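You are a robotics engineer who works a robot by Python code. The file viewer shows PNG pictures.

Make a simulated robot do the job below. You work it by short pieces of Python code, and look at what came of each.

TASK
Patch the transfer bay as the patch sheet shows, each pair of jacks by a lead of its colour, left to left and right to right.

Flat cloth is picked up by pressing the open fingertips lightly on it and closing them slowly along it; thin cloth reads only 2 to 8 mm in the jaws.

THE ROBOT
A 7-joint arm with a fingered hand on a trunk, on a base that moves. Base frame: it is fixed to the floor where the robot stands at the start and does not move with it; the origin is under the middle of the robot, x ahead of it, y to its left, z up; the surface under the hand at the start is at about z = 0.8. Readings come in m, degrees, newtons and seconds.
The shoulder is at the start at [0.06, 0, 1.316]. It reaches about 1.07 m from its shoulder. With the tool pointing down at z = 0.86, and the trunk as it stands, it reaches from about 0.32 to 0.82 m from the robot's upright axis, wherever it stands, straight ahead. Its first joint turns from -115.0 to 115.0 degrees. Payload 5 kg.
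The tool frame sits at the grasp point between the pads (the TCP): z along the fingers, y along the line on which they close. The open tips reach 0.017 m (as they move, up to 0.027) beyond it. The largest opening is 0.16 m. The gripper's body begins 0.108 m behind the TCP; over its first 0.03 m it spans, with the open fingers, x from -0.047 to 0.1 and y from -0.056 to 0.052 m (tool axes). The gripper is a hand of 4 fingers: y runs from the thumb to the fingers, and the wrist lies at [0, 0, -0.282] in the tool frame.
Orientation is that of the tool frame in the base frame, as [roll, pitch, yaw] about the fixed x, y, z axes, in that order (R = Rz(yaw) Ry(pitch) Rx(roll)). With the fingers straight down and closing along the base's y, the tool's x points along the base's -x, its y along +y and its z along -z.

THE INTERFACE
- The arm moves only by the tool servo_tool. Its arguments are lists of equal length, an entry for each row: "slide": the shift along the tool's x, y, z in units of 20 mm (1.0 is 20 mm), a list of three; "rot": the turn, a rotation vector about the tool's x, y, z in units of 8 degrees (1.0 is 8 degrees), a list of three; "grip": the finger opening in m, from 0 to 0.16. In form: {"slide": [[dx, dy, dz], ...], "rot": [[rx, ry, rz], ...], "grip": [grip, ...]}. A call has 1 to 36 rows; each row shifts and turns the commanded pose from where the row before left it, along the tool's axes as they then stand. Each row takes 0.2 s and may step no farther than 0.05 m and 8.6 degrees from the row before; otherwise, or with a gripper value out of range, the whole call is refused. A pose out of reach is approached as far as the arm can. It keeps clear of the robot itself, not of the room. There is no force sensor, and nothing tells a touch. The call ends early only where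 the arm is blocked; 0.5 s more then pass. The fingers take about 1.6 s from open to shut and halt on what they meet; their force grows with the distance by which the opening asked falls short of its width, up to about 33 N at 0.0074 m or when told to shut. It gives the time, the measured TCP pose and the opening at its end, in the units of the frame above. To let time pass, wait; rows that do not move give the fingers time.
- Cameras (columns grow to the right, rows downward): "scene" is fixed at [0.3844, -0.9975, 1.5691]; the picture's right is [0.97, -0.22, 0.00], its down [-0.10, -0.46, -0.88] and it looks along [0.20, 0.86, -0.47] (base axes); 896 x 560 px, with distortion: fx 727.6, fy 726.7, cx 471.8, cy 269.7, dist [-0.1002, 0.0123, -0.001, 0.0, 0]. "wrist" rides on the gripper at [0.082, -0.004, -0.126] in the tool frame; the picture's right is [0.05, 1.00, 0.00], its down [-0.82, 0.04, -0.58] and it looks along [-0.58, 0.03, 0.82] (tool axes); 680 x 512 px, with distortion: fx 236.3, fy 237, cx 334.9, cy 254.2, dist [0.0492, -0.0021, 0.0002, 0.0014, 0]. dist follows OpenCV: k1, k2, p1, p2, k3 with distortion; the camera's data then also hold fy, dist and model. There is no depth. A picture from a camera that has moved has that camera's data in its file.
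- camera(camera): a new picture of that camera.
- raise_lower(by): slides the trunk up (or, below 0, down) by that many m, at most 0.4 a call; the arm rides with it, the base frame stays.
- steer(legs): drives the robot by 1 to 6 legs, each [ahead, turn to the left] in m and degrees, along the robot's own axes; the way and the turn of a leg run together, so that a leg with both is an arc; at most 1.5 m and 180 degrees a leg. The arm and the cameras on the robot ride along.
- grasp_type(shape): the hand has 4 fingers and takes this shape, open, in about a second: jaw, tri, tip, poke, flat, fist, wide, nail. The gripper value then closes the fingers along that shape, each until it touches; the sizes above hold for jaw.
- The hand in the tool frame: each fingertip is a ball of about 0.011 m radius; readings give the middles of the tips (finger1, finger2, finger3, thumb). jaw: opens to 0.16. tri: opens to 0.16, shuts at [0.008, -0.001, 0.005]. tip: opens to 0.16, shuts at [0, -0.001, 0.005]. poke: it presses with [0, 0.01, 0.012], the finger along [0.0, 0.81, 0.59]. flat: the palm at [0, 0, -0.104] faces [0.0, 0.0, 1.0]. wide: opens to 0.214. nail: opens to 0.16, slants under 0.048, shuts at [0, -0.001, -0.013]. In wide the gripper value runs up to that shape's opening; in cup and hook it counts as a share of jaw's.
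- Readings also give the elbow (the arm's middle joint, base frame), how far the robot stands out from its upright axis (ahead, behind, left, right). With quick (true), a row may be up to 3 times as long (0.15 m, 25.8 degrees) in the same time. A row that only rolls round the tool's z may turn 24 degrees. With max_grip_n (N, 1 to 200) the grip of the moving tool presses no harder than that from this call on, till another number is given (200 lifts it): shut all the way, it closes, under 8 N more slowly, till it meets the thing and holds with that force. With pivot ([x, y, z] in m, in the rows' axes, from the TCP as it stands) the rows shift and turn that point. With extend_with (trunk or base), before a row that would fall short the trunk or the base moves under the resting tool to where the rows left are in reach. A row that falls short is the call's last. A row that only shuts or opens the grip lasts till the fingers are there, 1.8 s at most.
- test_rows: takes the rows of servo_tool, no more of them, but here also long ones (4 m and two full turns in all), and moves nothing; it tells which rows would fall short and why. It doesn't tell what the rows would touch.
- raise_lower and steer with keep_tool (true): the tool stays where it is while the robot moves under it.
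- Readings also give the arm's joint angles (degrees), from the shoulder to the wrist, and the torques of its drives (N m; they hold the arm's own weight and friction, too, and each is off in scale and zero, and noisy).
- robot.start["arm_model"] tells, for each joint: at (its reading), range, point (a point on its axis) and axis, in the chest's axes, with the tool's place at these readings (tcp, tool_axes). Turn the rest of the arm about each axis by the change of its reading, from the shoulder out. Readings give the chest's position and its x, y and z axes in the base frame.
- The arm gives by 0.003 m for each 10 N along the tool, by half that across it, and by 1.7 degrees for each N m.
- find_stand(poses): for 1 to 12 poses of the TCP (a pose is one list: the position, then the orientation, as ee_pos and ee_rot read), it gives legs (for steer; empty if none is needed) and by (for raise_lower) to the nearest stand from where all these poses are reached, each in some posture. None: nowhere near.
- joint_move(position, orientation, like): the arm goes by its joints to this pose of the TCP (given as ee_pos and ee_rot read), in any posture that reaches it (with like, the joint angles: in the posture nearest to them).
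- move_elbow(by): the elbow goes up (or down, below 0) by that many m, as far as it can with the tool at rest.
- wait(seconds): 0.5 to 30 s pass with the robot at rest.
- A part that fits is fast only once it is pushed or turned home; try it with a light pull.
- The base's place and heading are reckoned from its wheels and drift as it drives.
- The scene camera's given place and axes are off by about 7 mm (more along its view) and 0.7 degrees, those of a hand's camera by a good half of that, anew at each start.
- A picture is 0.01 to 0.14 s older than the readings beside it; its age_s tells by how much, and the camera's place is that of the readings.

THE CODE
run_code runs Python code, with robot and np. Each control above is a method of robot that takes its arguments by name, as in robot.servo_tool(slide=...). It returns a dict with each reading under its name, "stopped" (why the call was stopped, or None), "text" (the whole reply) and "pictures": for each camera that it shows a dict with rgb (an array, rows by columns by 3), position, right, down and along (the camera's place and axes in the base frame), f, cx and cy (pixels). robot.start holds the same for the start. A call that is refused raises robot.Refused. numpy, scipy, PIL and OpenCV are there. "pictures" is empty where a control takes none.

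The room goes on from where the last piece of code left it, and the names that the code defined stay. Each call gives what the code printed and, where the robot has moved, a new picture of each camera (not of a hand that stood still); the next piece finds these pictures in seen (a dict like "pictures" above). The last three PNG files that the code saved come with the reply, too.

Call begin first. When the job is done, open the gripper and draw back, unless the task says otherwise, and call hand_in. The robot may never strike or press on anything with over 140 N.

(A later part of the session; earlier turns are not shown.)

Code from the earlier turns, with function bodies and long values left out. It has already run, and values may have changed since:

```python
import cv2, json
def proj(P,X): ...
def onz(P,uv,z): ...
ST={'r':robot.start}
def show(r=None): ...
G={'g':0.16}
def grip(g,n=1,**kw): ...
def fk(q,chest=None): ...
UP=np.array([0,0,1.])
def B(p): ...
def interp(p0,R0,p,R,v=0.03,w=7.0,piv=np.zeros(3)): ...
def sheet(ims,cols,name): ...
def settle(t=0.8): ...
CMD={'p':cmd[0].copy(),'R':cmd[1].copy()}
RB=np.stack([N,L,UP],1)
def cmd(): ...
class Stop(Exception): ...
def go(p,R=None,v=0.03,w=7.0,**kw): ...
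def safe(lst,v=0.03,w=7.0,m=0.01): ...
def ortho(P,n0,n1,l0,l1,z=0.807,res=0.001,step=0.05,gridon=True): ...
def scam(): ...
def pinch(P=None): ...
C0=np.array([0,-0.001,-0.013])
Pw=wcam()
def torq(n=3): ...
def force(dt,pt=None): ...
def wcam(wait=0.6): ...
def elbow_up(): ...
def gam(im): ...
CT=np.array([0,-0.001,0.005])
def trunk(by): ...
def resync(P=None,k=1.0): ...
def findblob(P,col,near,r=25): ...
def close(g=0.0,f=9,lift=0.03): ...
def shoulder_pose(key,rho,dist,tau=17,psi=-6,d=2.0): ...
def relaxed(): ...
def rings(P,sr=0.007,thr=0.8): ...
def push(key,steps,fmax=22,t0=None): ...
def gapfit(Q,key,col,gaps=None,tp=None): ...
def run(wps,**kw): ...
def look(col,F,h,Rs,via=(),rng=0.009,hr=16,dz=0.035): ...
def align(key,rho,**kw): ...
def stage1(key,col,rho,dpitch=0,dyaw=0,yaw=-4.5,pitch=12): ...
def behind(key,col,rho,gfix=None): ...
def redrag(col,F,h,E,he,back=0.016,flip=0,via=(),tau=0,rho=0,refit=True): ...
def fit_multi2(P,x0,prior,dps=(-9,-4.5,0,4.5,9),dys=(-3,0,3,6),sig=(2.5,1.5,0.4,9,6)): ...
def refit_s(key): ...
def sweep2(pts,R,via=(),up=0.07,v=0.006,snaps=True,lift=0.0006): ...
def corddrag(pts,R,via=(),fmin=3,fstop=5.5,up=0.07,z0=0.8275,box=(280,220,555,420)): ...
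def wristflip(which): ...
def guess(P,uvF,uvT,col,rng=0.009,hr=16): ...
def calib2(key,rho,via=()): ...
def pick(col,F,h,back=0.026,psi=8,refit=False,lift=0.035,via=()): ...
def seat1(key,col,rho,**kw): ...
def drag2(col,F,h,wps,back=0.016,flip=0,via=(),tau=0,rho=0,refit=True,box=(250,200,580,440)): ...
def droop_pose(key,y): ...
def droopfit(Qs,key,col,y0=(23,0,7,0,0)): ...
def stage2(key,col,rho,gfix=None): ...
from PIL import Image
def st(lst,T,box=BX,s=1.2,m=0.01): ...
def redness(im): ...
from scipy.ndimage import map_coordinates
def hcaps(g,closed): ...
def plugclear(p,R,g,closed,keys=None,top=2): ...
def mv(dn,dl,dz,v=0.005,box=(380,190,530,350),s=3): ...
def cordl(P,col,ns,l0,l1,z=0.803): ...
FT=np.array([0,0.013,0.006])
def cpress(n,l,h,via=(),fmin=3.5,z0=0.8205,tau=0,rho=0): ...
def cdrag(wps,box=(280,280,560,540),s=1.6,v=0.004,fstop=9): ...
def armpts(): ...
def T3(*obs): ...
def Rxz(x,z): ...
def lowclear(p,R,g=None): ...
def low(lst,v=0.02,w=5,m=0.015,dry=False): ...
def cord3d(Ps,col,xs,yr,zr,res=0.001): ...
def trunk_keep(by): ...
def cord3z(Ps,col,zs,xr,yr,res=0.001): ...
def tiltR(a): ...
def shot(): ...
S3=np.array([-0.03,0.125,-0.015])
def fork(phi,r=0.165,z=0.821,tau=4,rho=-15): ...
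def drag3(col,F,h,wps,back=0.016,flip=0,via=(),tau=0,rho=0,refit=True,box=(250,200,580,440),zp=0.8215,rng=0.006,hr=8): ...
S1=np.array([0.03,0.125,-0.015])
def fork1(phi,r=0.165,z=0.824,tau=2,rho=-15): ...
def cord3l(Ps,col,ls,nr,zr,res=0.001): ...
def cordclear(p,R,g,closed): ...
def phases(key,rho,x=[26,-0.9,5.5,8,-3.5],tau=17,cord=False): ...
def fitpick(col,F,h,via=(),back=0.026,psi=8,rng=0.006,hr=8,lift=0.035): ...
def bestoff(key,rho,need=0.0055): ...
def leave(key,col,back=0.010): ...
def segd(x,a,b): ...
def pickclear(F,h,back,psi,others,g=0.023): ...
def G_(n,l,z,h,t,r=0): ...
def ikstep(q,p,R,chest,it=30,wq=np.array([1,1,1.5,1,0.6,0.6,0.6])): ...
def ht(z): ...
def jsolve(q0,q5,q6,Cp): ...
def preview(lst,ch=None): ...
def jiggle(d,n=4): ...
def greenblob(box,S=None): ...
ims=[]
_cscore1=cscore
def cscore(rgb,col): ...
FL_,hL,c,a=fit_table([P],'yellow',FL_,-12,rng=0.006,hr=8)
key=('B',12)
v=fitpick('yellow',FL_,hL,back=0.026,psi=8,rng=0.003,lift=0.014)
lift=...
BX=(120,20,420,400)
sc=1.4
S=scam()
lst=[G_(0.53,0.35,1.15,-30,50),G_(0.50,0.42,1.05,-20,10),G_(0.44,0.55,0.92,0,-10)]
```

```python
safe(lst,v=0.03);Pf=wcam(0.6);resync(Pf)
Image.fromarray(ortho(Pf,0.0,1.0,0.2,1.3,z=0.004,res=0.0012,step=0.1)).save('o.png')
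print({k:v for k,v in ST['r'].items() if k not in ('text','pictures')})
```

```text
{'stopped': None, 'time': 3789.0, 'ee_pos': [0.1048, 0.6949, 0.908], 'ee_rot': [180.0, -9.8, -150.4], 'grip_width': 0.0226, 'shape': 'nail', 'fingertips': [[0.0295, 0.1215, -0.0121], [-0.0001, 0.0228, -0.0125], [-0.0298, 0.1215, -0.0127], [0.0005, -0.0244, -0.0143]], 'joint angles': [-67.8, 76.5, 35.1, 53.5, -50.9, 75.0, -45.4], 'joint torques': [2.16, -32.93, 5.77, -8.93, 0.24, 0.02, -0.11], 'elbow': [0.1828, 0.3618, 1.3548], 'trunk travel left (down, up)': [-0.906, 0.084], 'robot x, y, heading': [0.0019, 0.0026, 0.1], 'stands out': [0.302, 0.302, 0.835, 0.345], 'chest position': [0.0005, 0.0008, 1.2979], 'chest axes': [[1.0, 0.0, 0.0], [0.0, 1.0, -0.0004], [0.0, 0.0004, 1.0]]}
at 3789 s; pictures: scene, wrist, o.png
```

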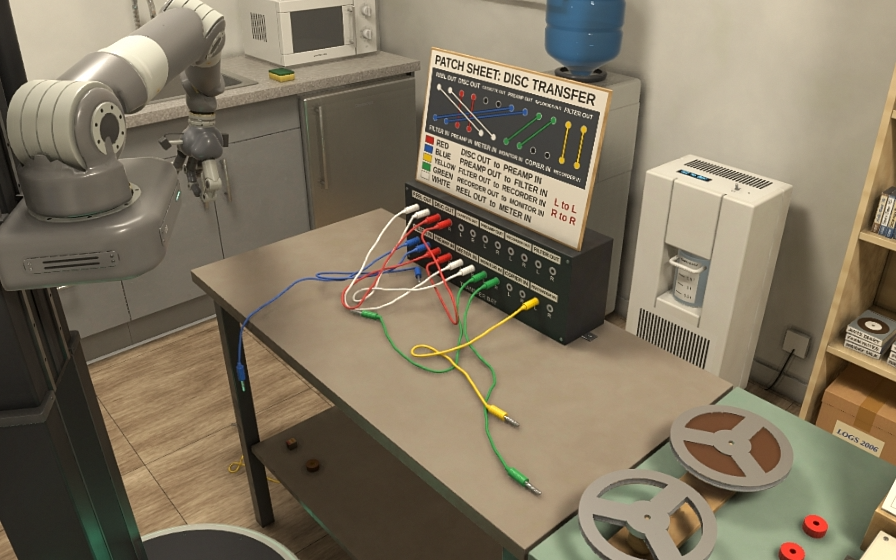

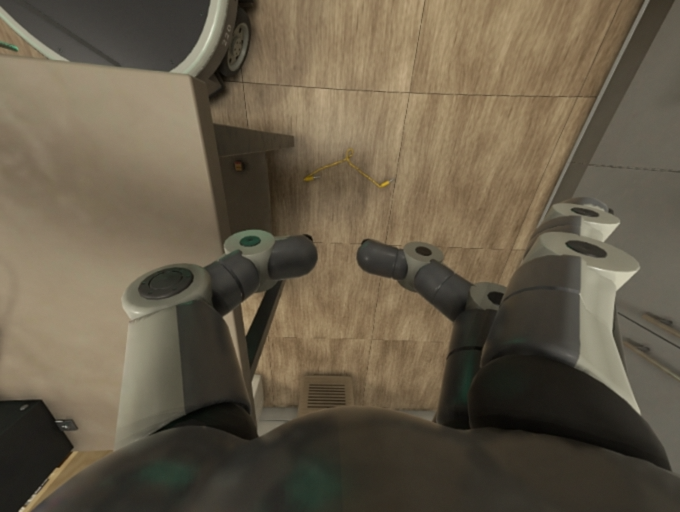

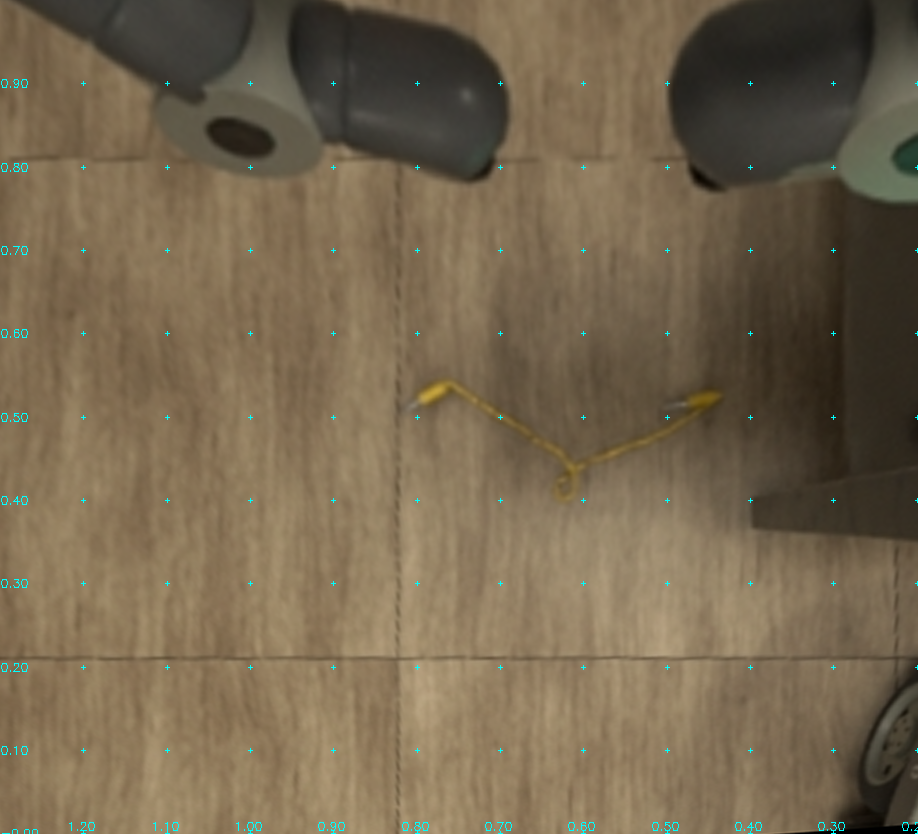

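```python
print(FT,CT,S1,S3)
BOXES={'top':((.333,-1.2,.755),(.87,.425,.803)),'apron':((.36,-1.2,.68),(.87,.405,.78)),'shelf':((.37,-.58,.24),(.84,.395,.31)),'legR':((.35,-.68,0),(.42,-.53,.78)),'legL':((.358,.352,0),(.412,.406,.78)),'legLB':((.79,.352,0),(.85,.406,.78))}
def bdist(x,lo,hi): return float(np.linalg.norm(np.maximum(0,np.maximum(np.array(lo)-x,x-np.array(hi)))))
def armclear(pts=None):
    a=B(armpts() if pts is None else np.array(pts));out={}
    for nm,(i,j,r) in {'upper':(1,3,0.07),'fore':(3,5,0.06),'wrist':(5,5,0.075)}.items():
        for k,(lo,hi) in BOXES.items():
            out[nm+'/'+k]=min(bdist(a[i]+(a[j]-a[i])*t,lo,hi) for t in np.linspace(0,1,25))-r
    return [(round(d,3),k) for d,k in sorted((d,k) for k,d in out.items())[:3]]
def lowclear(p,R,g=None):
    g=G['g'] if g is None else g;out=[]
    sp=[('th',(0,-0.013-g/2,0.004),.0125),('thk2',(0,-0.055-g/3,-0.052),.021),('body',(0,0.0,-.135),.056),('cam',(.085,0,-.125),.022),('wr',(0,0,-.282),.07),('wr2',(0,0,-.21),.045)]
    for x in (-.03,.03): sp+=[('f',(x,0.011+g/2,0.006),.011),('fk',(x,0.05+g/3,-0.051),.015)]
    if ST['r']['shape']!='jaw': sp+=[('s1',(.03,.124,-.014),.011),('s3',(-.03,.124,-.014),.011)]
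    for nm,c,r in sp:
        X=p+R@np.array(c);x=B(X)
        out+=[(bdist(x,lo,hi)-r,nm+'/'+k) for k,(lo,hi) in BOXES.items()]+[(X[2]-r+0.04,nm+'/floor+40')]
        out.append((float(np.hypot(max(0,np.hypot(*X[:2])-0.32),max(0,X[2]-0.27)))-r,nm+'/base'))
    return sorted(out)
lst=[G_(0.36,0.58,1.05,30,0),G_(0.22,0.62,1.10,60,0)];preview(lst);safe(lst,v=0.03)
print(elbow_up());resync();show();print(armclear(),B(armpts()).round(2))
```

```text
[0.    0.013 0.006] [ 0.    -0.001  0.005] [ 0.03   0.125 -0.015] [-0.03   0.125 -0.015]
   [-72.  59.  38.  70. -57.  74. -57.] elbow [0.29 0.22 1.47] wrist [0.36 0.58 1.32]
   [-82.  54.  41.  73. -58.  78. -76.] elbow [0.24 0.25 1.5 ] wrist [0.22 0.62 1.37]
every row is in reach
[-0.0001, 0.3125, 1.5262]
t 3793.9 p [-0.1133, 0.6538, 1.0873] [-179.8, -0.1, -90.3] g 0.0226 q [-99.3, 48.5, 9.6, 71.2, -28.3, 71.9, -89.9]
[(0.5, 'upper/top'), (0.534, 'upper/apron'), (0.536, 'wrist/top')] [[ 0.05 -0.03  1.2 ]
 [ 0.05 -0.03  1.3 ]
 [ 0.08  0.05  1.38]
 [ 0.16  0.27  1.53]
 [ 0.18  0.39  1.5 ]
 [ 0.22  0.62  1.37]
 [ 0.22  0.62  1.3 ]]
at 3794 s; pictures: scene, wrist
```

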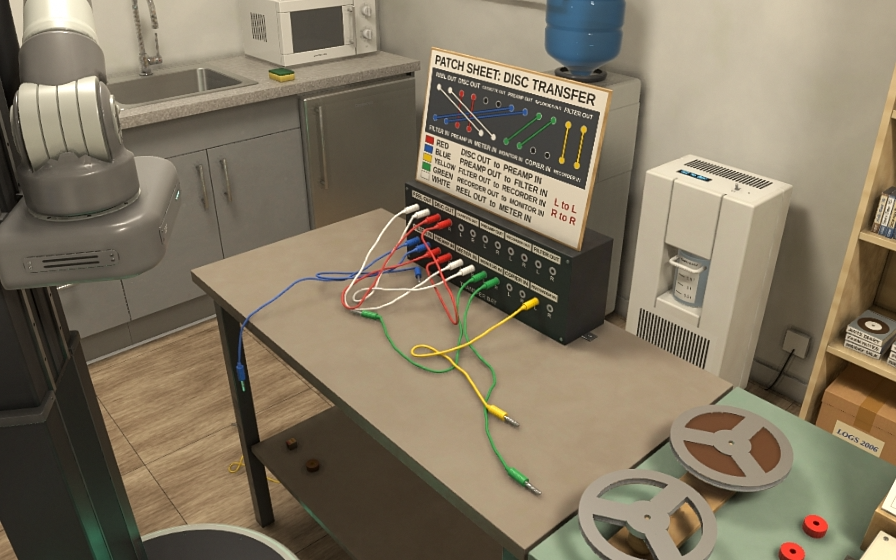

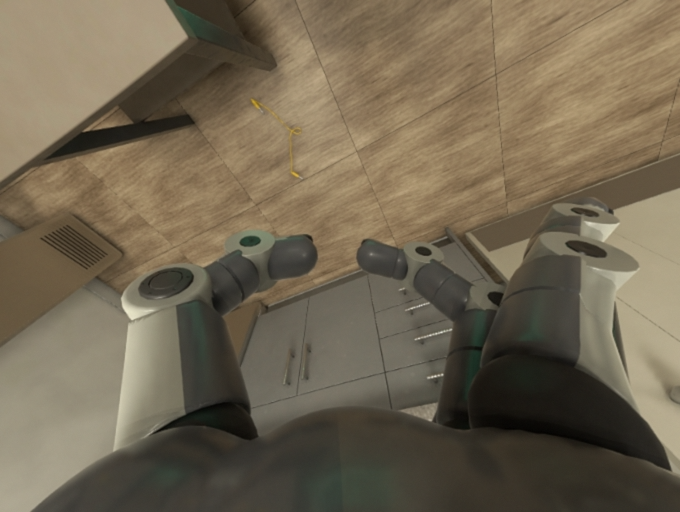

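```python
for by in (-0.35,-0.3,-0.24):
    trunk(by);print(armclear(),lowclear(*cmd())[0])
P=wcam(0.6);resync(P);Pf=P
Image.fromarray(ortho(Pf,0.2,0.7,0.35,0.95,z=0.004,res=0.0007,step=0.05)).save('o.png');show()
```

```text
trunk [-0.556, 0.434] off [-0.446  -1.5354  1.2776] [-0.4999 -0.7183  0.9805] [-0.101  -0.1995  0.1455]
[(0.241, 'wrist/top'), (0.247, 'fore/top'), (0.248, 'upper/top')] (0.1544750528462967, 'thk2/top')
trunk [-0.256, 0.734] off [ 0.4084 -0.6701  1.4673] [0.3001 0.7817 1.8805] [-0.101  -0.1995  0.1455]
[(0.085, 'fore/top'), (0.114, 'fore/legL'), (0.116, 'fore/apron')] (0.1588297700401328, 'wr/top')
trunk [-0.016, 0.974] off [ 0.1455 -0.6398  1.0974] [0.4001 0.1817 1.1805] [-0.101  -0.1995  0.1455]
[(0.114, 'fore/legL'), (0.14, 'upper/apron'), (0.143, 'upper/top')] (0.18107171487213805, 'thk2/legL')
t 3810.1 p [-0.1129, 0.6528, 0.1981] [-179.8, -0.1, -90.2] g 0.0226 q [-99.4, 48.4, 9.4, 71.2, -28.2, 72.0, -90.0]
at 3810 s; pictures: scene, wrist, o.png
```

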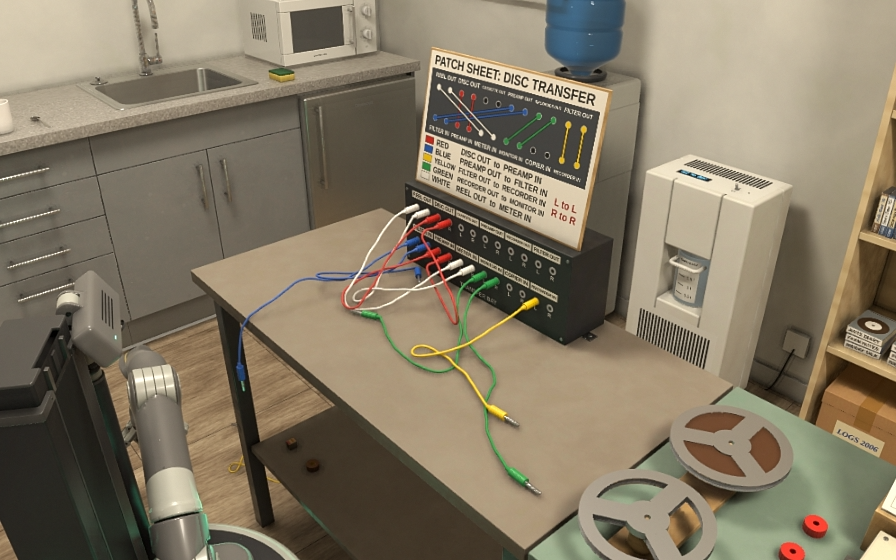

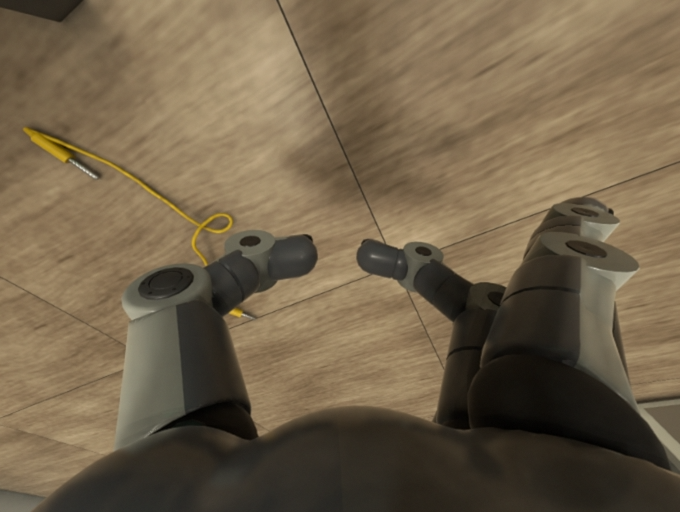

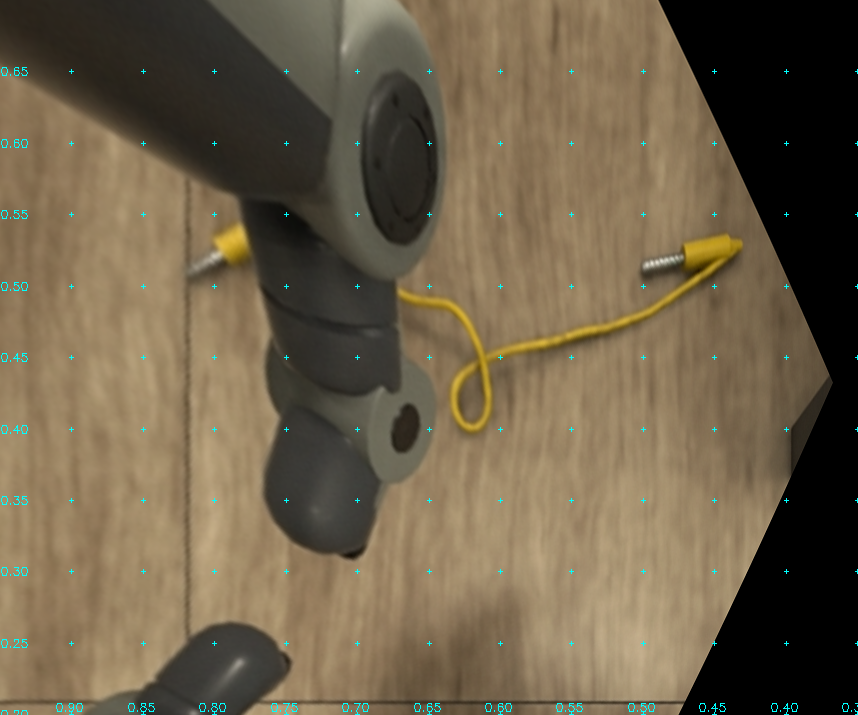

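```python
def pv(lst):
    qq=np.array(ST['r']['joint angles'],float);ch=np.array(ST['r']['chest position']);p0,R0=cmd();worst=9
    for p,R in lst:
        for pp,RR in interp(p0,R0,p,R,0.02,5,np.zeros(3)):
            qq=ikstep(qq,pp,RR,ch);worst=min(worst,armclear(fk(qq,ch)[2])[0][0])
        p0,R0=p,R;print('  ',qq.round(0),armclear(fk(qq,ch)[2])[:1],[round(lowclear(p,R)[0][0],3),lowclear(p,R)[0][1]])
    return worst
def lo2(lst,v=0.015,w=4,m=0.015,ma=0.02):
    if pv(lst)<ma: raise Stop('arm too near')
    low(lst,v,w,m);print('   arm',armclear()[:2])
print(elbow_up());resync()
lo2([G_(0.31,0.66,0.14,30,0)]);Pv=[wcam(0.6)];resync(Pv[-1])
lo2([G_(0.385,0.685,0.11,20,5)]);Pv.append(wcam(0.6));resync(Pv[-1])
pv([G_(0.46,0.64,0.05,30,10,2),G_(0.46,0.64,0.0125,30,10,2)])
sheet([P_['rgb'] for P_ in Pv],2,'v.png')
```

```text
[0.0012, 0.3098, 0.6366]
   [-96.  64.   7.  52. -28.  76. -69.] [(0.066, 'fore/legL')] [np.float64(0.15), 'f/floor+40']
clear 0.15 f/floor+40 elbow [0.186 0.311 0.542] wrist [0.31  0.662 0.41 ] [-97.8, 64.3, 3.2, 51.1, -24.8, 76.3, -70.3]
   arm [(0.071, 'fore/legL'), (0.107, 'upper/legL')]
   [-95.  77.   2.  31. -29.  81. -65.] [(0.044, 'fore/legL')] [np.float64(0.117), 'f/floor+40']
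clear 0.117 f/floor+40 elbow [0.205 0.327 0.446] wrist [0.361 0.684 0.38 ] [-96.4, 78.8, -0.9, 26.7, -27.3, 84.6, -67.0]
   arm [(0.048, 'fore/legL'), (0.085, 'upper/legL')]
   [-89.  73.  -0.  48. -20.  58. -73.] [(-0.014, 'fore/legL')] [np.float64(0.056), 'f/floor+40']
   [-89.  77.  -0.  45. -19.  56. -72.] [(-0.014, 'fore/legL')] [np.float64(0.018), 'f/floor+40']
at 3816 s; pictures: scene, wrist, v.png
```

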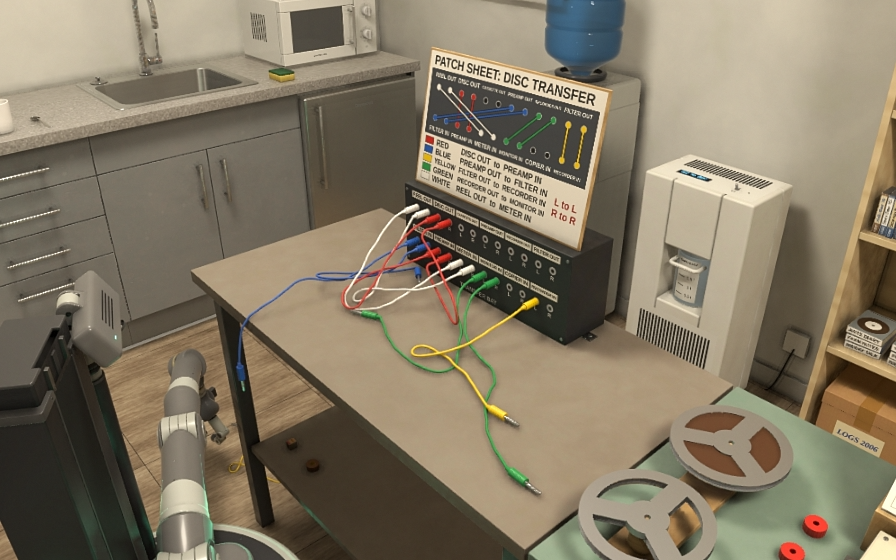

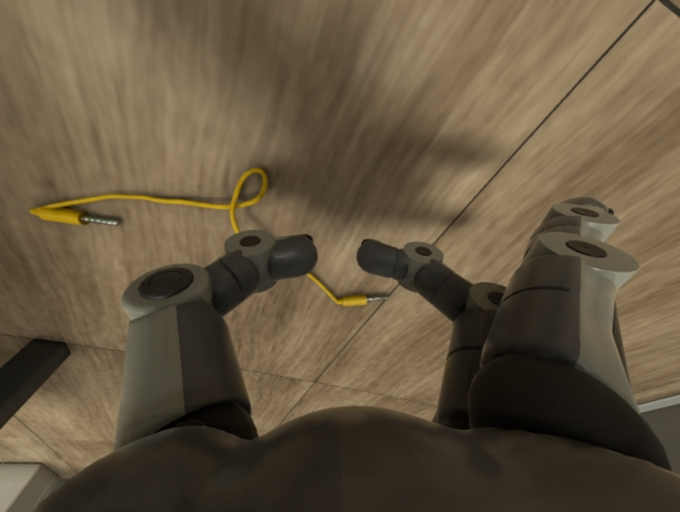

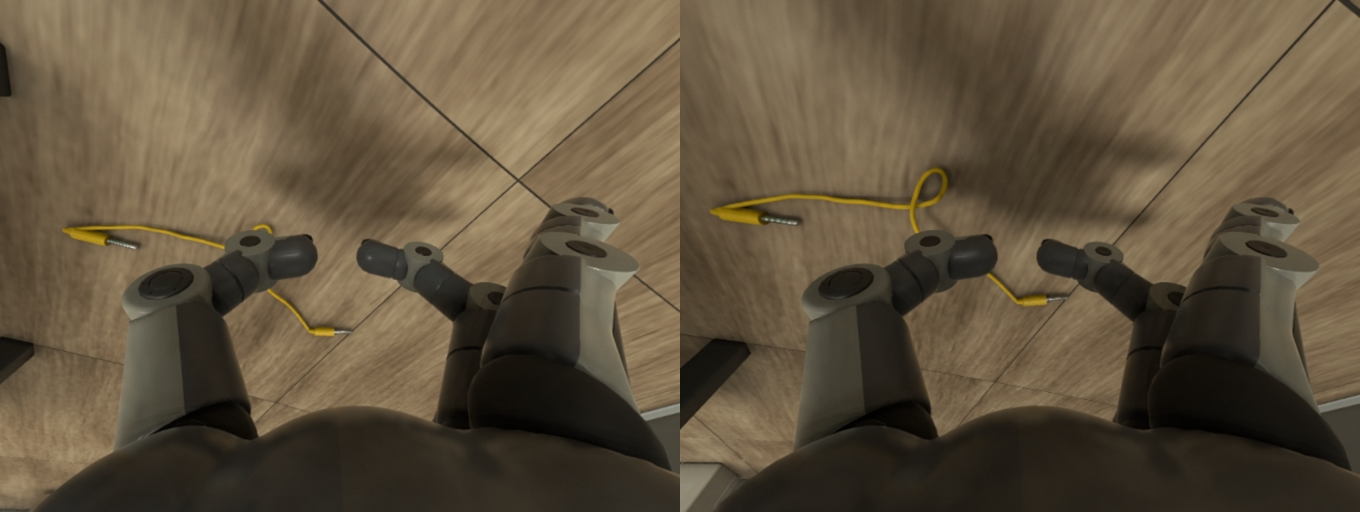

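```python
lo2([G_(0.40,0.635,0.10,5,18)],ma=0.015);Pv.append(wcam(0.6));resync(Pv[-1])
def carve(Ps,col,nr,lr,zr,res=0.001):
    ns,ls,zs=[np.arange(*r,res) for r in (nr,lr,zr)];A,Lg,Z=np.meshgrid(ns,ls,zs,indexing='ij');X=np.c_[A.ravel(),Lg.ravel(),Z.ravel()]@RB.T;s=np.ones(len(X))
    for P_ in Ps:
        sc=cv2.GaussianBlur(np.clip(_cscore1(P_['rgb'],col),0,1).astype(np.float32),(0,0),1.0);uv=proj(P_,X)
        s*=map_coordinates(sc,[uv[:,1],uv[:,0]],order=1)+0.02
    return ns,ls,zs,s.reshape(A.shape)**(1/len(Ps))
ns,ls,zs,V=carve([Pf,Pv[1],Pv[2]],'yellow',(0.38,0.52),(0.55,0.70),(-0.004,0.04))
for n in np.arange(0.40,0.50,0.008):
    i=int(round((n-ns[0])/0.001));sl=V[i].copy();o=[]
    for k in range(2):
        j,m=np.unravel_index(sl.argmax(),sl.shape)
        if sl[j,m]>0.45: o.append((round(ls[j],3),round(zs[m],3),round(sl[j,m],2)))
        sl[max(0,j-8):j+9]=0
    print(round(n,3),[tuple(map(float,x)) for x in o])
sheet([ortho(P_,0.37,0.56,0.50,0.72,z=0.003,res=0.0004,step=0.02) for P_ in (Pf,Pv[1],Pv[2])],3,'v.png')
```

```text
[-99.  64.  -3.  61. -33.  56. -31.] [(0.066, 'fore/legL')] [np.float64(0.102), 'f/floor+40']
clear 0.102 f/floor+40 elbow [0.167 0.316 0.548] wrist [0.318 0.629 0.361] [-102.1, 63.5, -8.8, 61.1, -26.0, 56.0, -33.9]
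   arm [(0.073, 'fore/legL'), (0.124, 'upper/legL')]
0.4 [(0.624, 0.006, 0.96), (0.615, 0.009, 0.89)]
0.408 [(0.629, 0.01, 0.96), (0.611, 0.003, 0.92)]
0.416 [(0.608, 0.011, 0.96), (0.628, 0.018, 0.94)]
0.424 [(0.609, 0.029, 1.0), (0.622, 0.021, 0.92)]
0.432 [(0.608, 0.025, 1.02), (0.617, 0.016, 0.88)]
0.44 [(0.607, 0.015, 0.97), (0.584, 0.024, 0.92)]
0.448 [(0.572, 0.017, 0.96), (0.617, 0.035, 0.95)]
0.456 [(0.561, 0.01, 0.94), (0.55, 0.014, 0.94)]
0.464 [(0.55, 0.004, 0.94), (0.559, 0.001, 0.9)]
0.472 [(0.55, -0.004, 0.76)]
0.48 []
0.488 []
0.496 []
at 3818 s; pictures: scene, wrist, v.png
```

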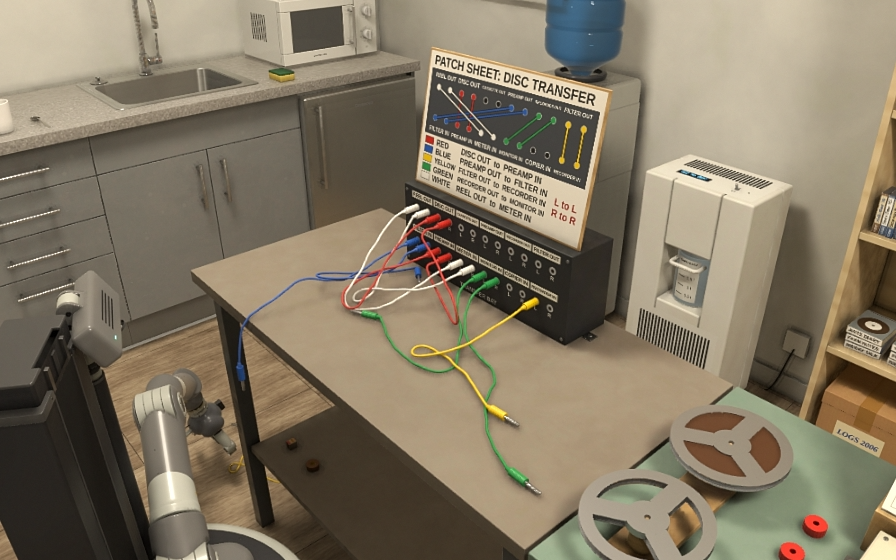

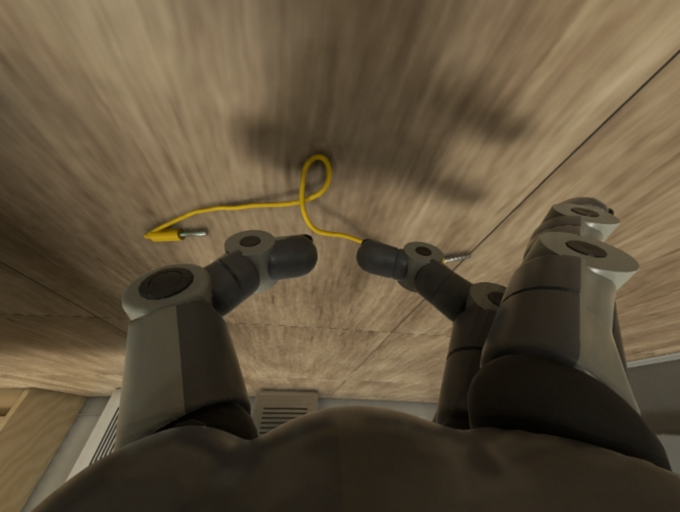

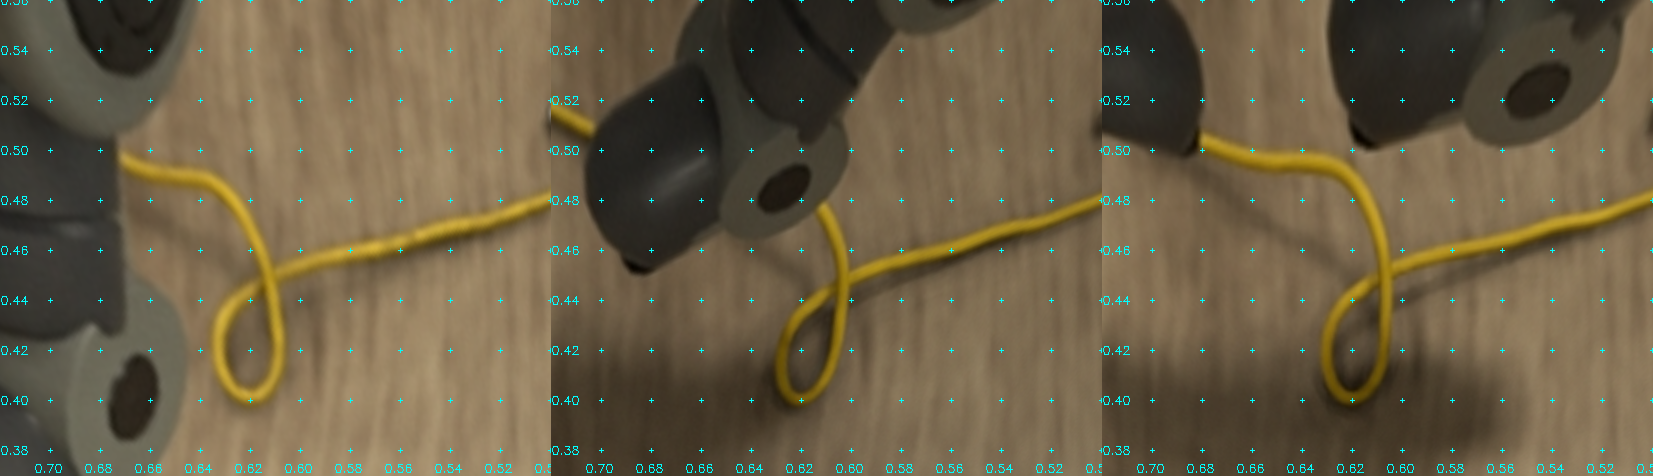

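```python
for k in range(3):
    pass
print(cord3l([Pf,Pv[2]],'yellow',[0.62,0.63,0.64,0.65,0.66],(0.43,0.52),(0.0,0.05)))
grip(0.045,max_grip_n=200)
Cg=(0.461,0.637)
pv([G_(*Cg,0.08,12,20,4.5),G_(*Cg,0.014,12,20,4.5)])
lo2([G_(*Cg,0.085,12,20,4.5)],ma=0.012);Pv.append(wcam(0.6));resync(Pv[-1])
print(cord3l([Pf,Pv[2],Pv[3]],'yellow',[0.62,0.63,0.64,0.65,0.66],(0.43,0.52),(0.0,0.05)))
im=Pv[-1]['rgb'].copy();p_,R_=G_(*Cg,0.014,12,20,4.5)
for c in ((0,0.034,-0.013),(0,-0.036,-0.013),C0): cv2.circle(im,tuple(int(x) for x in proj(Pv[-1],p_+R_@np.array(c))[0]),3,(255,0,255),-1)
sheet([cv2.resize(gam(im)[100:350,200:480],None,fx=3,fy=3,interpolation=cv2.INTER_CUBIC)],1,'v.png')
```

```text
[[0.448 0.62  0.041 1.132]
 [0.457 0.63  0.037 1.105]
 [0.462 0.64  0.033 1.058]
 [0.466 0.65  0.03  1.06 ]
 [0.477 0.66  0.021 1.056]]
   [-97.  66.  -8.  61. -21.  44. -41.] [(0.025, 'fore/legL')] [np.float64(0.084), 'f/floor+40']
   [-96.  73.  -8.  58. -20.  40. -39.] [(0.025, 'fore/legL')] [np.float64(0.018), 'f/floor+40']
   [-97.  65.  -8.  62. -21.  44. -42.] [(0.025, 'fore/legL')] [np.float64(0.089), 'f/floor+40']
clear 0.089 f/floor+40 elbow [0.21  0.304 0.535] wrist [0.378 0.601 0.336] [-94.8, 65.4, -5.0, 60.8, -24.8, 45.0, -40.2]
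   arm [(0.019, 'fore/legL'), (0.086, 'upper/legL')]
[[0.447 0.62  0.041 1.071]
 [0.454 0.63  0.04  1.078]
 [0.46  0.64  0.035 1.042]
 [0.465 0.65  0.031 1.081]
 [0.476 0.66  0.022 1.074]]
at 3821 s; pictures: scene, wrist, v.png
```

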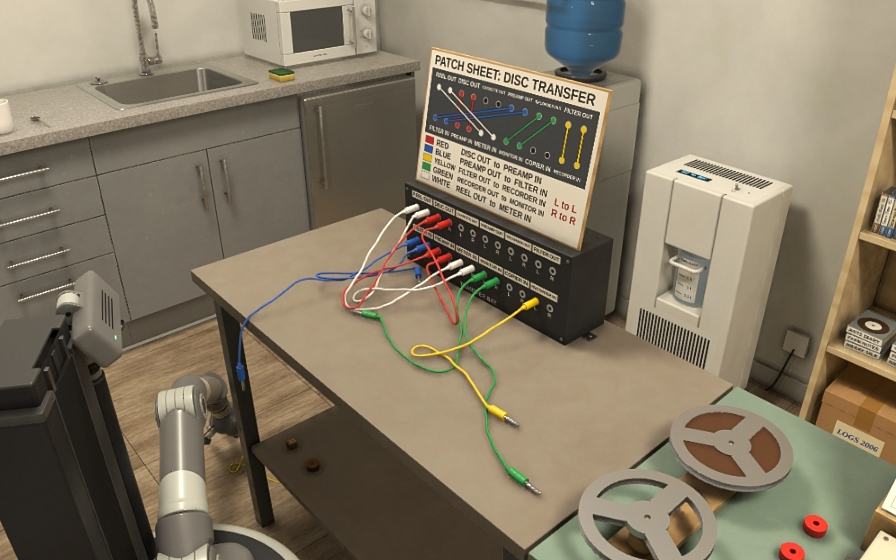

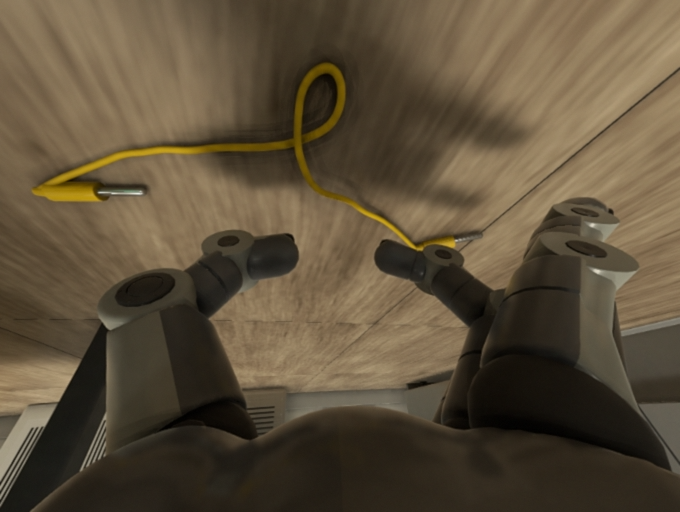

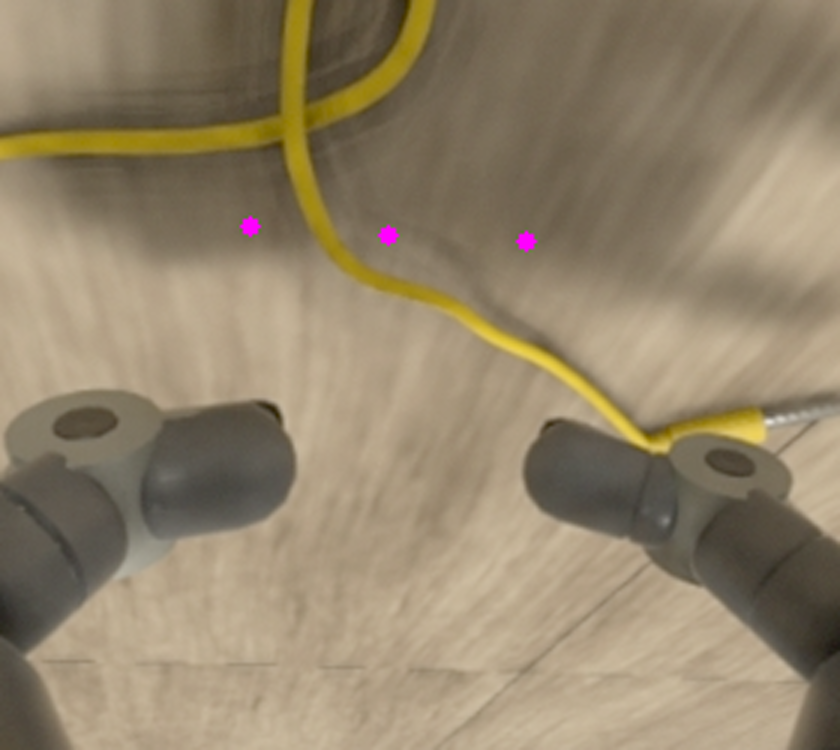

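```python
Cg=(0.463,0.633)
lo2([G_(*Cg,0.045,12,20,4.5)],v=0.008,ma=0.008,m=0.01);Pw=[wcam(0.6)];resync(Pw[-1],0.8);t0=torq(2)
lo2([G_(*Cg,0.0175,12,20,4.5)],v=0.005,ma=0.008,m=0.005);Pw.append(wcam(0.6));print(force(torq(2)-t0).round(1),B(pinch(Pw[-1])))
sheet([gam(P_['rgb']) for P_ in Pw],2,'v.png')
```

```text
[-95.  69.  -5.  61. -25.  41. -38.] [(0.018, 'fore/legL')] [np.float64(0.049), 'f/floor+40']
clear 0.049 f/floor+40 elbow [0.212 0.31  0.515] wrist [0.377 0.597 0.299] [-94.8, 68.6, -5.1, 60.4, -24.6, 41.8, -38.0]
   arm [(0.019, 'fore/legL'), (0.07, 'fore/shelf')]
   [-95.  72.  -5.  59. -25.  40. -37.] [(0.018, 'fore/legL')] [np.float64(0.021), 'f/floor+40']
clear 0.021 f/floor+40 elbow [0.21  0.315 0.49 ] wrist [0.377 0.597 0.269] [-95.7, 71.8, -7.0, 58.4, -21.6, 40.3, -38.7]
   arm [(0.021, 'fore/legL'), (0.057, 'fore/shelf')]
[-0.5 -0.1  0.3] [0.4624 0.6329 0.0168]
at 3827 s; pictures: scene, wrist, v.png
```

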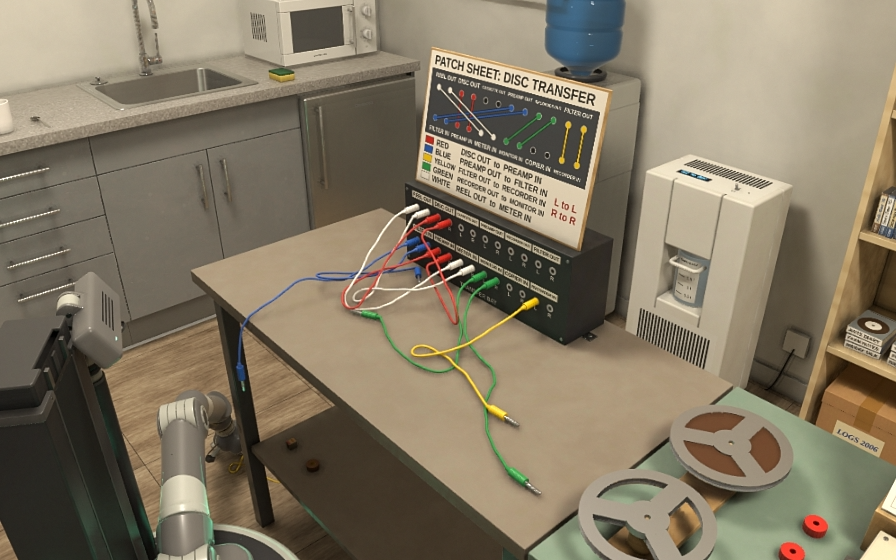

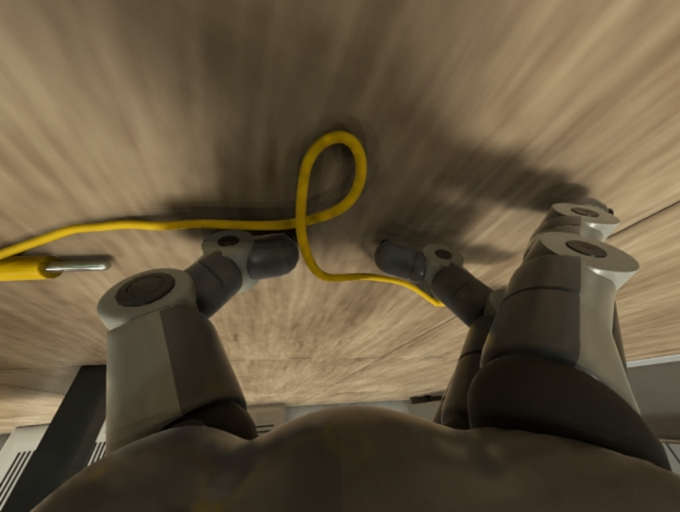

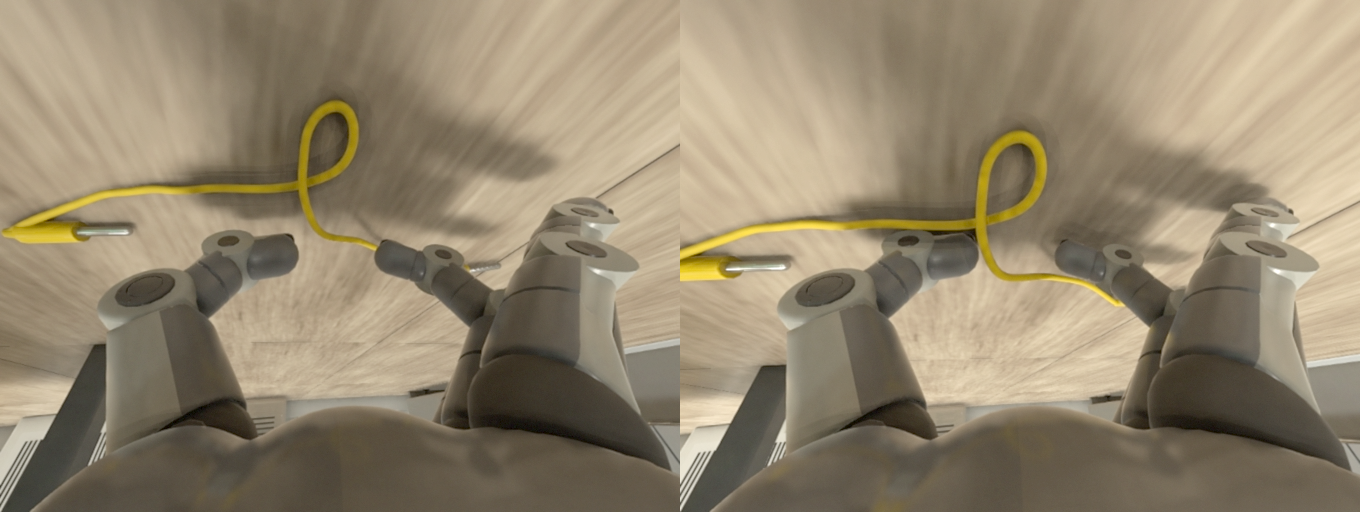

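```python
go(CMD['p']-UP*0.002,v=0.004)
grip(0.0,max_grip_n=15);settle(0.6);Pw=[wcam(0.5)];print(ST['r']['grip_width'])
lo2([G_(0.45,0.64,0.05,12,16,3),G_(0.40,0.65,0.10,15,8,0)],v=0.008,ma=0.008,m=0.005);Pw.append(wcam(0.6));print(ST['r']['grip_width'])
sheet([gam(P_['rgb']) for P_ in Pw],2,'v.png')
```

```text
0.0001
   [-95.  70.  -6.  55. -21.  50. -45.] [(0.022, 'fore/legL')] [np.float64(0.053), 'f/floor+40']
   [-97.  68.  -5.  49. -20.  67. -57.] [(0.04, 'fore/legL')] [np.float64(0.106), 'f/floor+40']
clear 0.025 f/floor+40 elbow [0.206 0.311 0.512] wrist [0.363 0.643 0.368] [-95.4, 68.4, -1.5, 48.8, -24.1, 67.7, -55.5]
   arm [(0.037, 'fore/legL'), (0.088, 'upper/legL')]
0.0001
at 3835 s; pictures: scene, wrist, v.png
```

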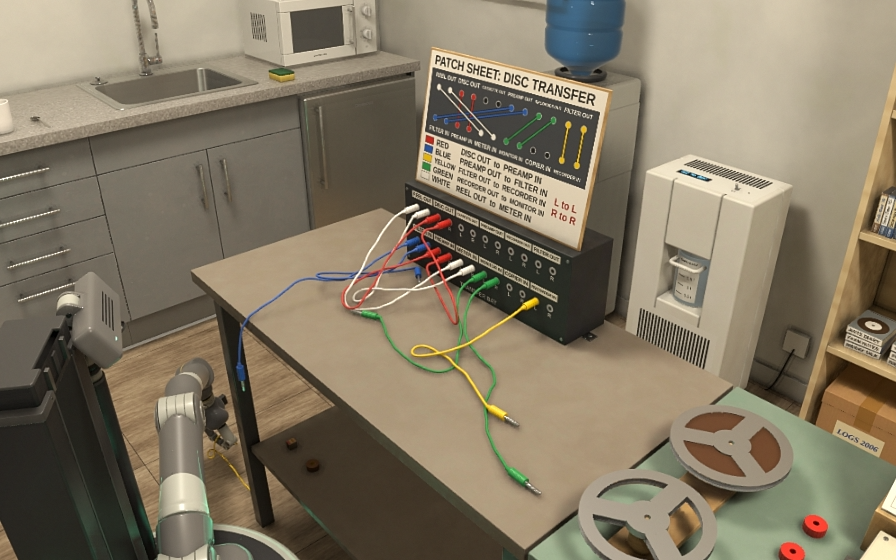

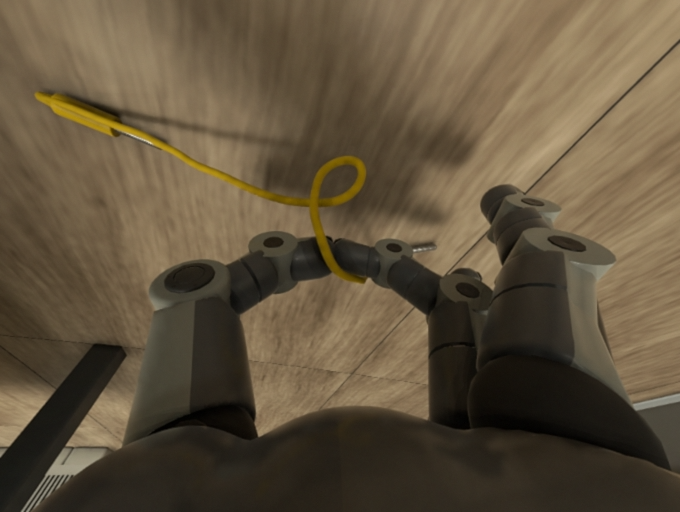

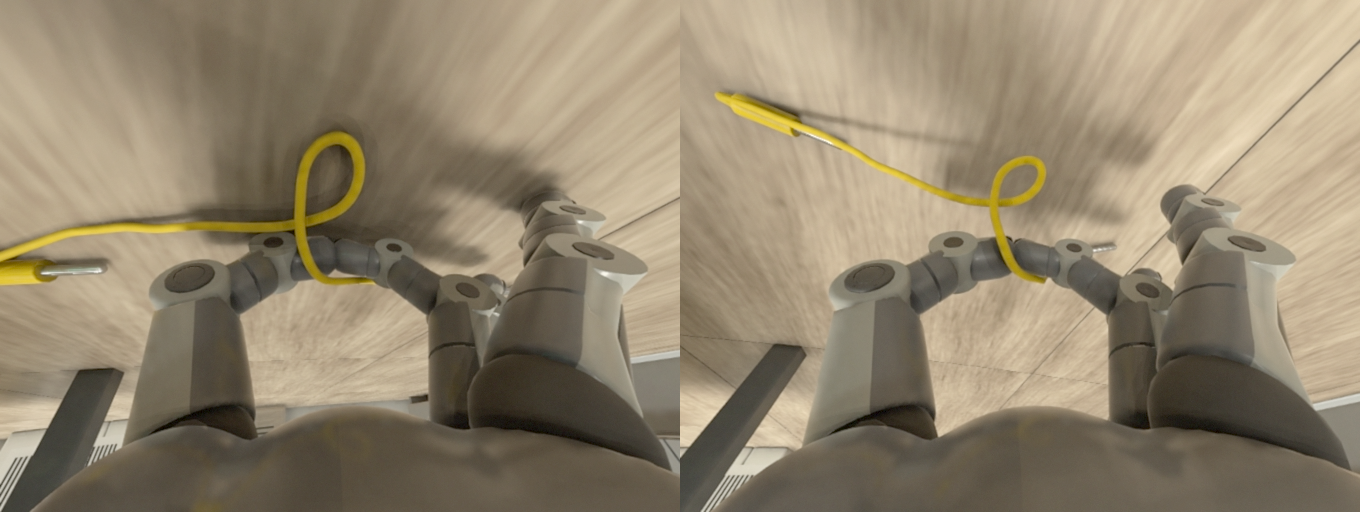

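```python
lo2([G_(0.34,0.65,0.14,20,3,0),G_(0.29,0.63,0.19,30,0,0)],v=0.01);Pw=[wcam(0.6)]
trunk(0.07);Pw.append(wcam(0))
trunk(0.08);Pw.append(wcam(0));print(ST['r']['grip_width'],armclear())
sheet([cv2.resize(gam(P_['rgb']),(600,452)) for P_ in Pw],3,'v.png')
```

```text
[-98.  62.  -0.  54. -22.  72. -61.] [(0.06, 'fore/legL')] [np.float64(0.148), 'f/floor+40']
   [-99.  54.   1.  64. -21.  74. -70.] [(0.08, 'fore/legL')] [0.161, 'thk2/legL']
clear 0.111 f/floor+40 elbow [0.177 0.281 0.604] wrist [0.29  0.63  0.458] [-97.0, 53.8, 5.1, 63.8, -25.2, 73.6, -67.7]
   arm [(0.074, 'fore/legL'), (0.124, 'upper/legL')]
trunk [-0.086, 0.904] off [ 1.1094 -1.1242 -3.2944] [ 0.8523  0.5265 -3.3   ] [ 0.0355 -0.1369 -0.2548]
trunk [-0.166, 0.824] off [ 1.4098 -0.9902 -2.8101] [ 1.9523  0.7265 -2.5   ] [ 0.0862 -0.0507 -0.2547]
0.0001 [(0.066, 'fore/top'), (0.075, 'fore/legL'), (0.077, 'fore/apron')]
at 3845 s; pictures: scene, wrist, v.png
```

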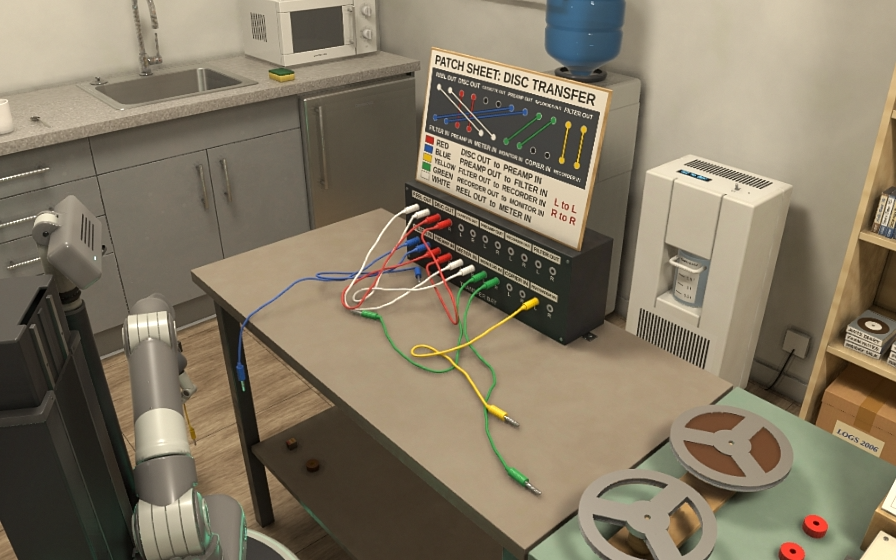

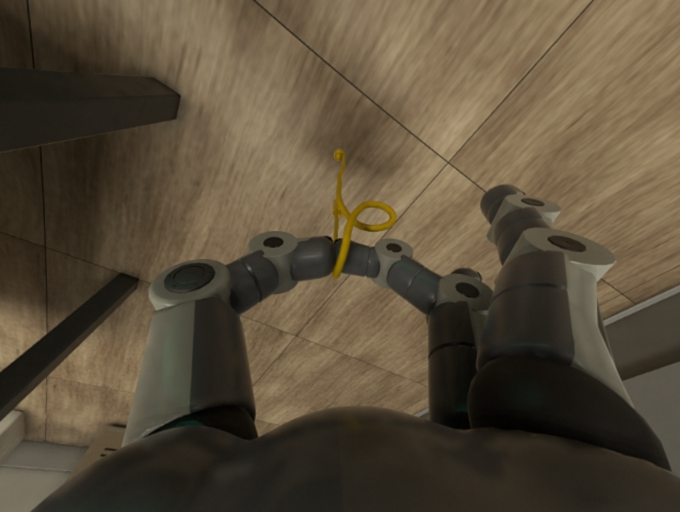

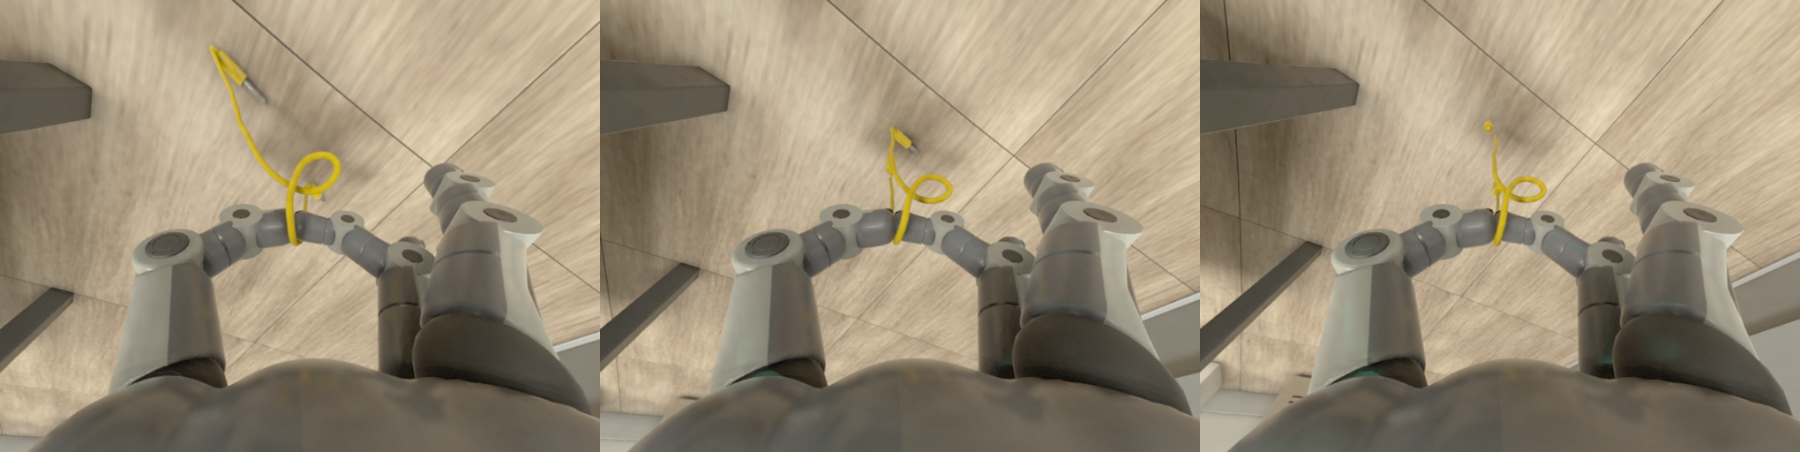

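```python
lo2([G_(0.255,0.625,0.345,35,0,0)],v=0.008);Pw=[]
for by in (0.24,0.25,0.25):
    trunk(by);Pw.append(wcam(0));print(ST['r']['grip_width'],armclear()[:1])
sheet([cv2.resize(gam(P_['rgb']),(600,452)) for P_ in Pw],3,'v.png');resync();show()
```

```text
[-99.  51.   5.  69. -24.  71. -69.] [(0.081, 'fore/top')] [0.168, 'thk2/legL']
clear 0.162 thk2/legL elbow [0.163 0.276 0.772] wrist [0.255 0.626 0.612] [-98.8, 50.8, 6.3, 69.1, -25.3, 70.9, -68.7]
   arm [(0.08, 'fore/top'), (0.096, 'fore/legL')]
trunk [-0.406, 0.584] off [ 0.8879 -1.9814 -1.6313] [ 1.635  -0.5342 -2.    ] [0.     0.     0.0453]
0.0001 [(0.11, 'fore/top')]
trunk [-0.656, 0.334] off [ 1.7593 -1.4841 -1.3245] [ 1.735  -0.1342 -1.6   ] [0.     0.     0.0453]
0.0001 [(0.292, 'wrist/top')]
trunk [-0.906, 0.084] off [ 0.883  -2.2359 -1.6358] [ 1.935  -0.7342 -1.6   ] [0.     0.     0.0453]
0.0001 [(0.496, 'upper/top')]
t 3866.2 p [-0.0856, 0.6705, 1.0701] [180.0, 0.0, -115.3] g 0.0001 q [-98.9, 50.6, 6.0, 68.9, -25.2, 71.4, -69.1]
at 3866 s; pictures: scene, wrist, v.png
```

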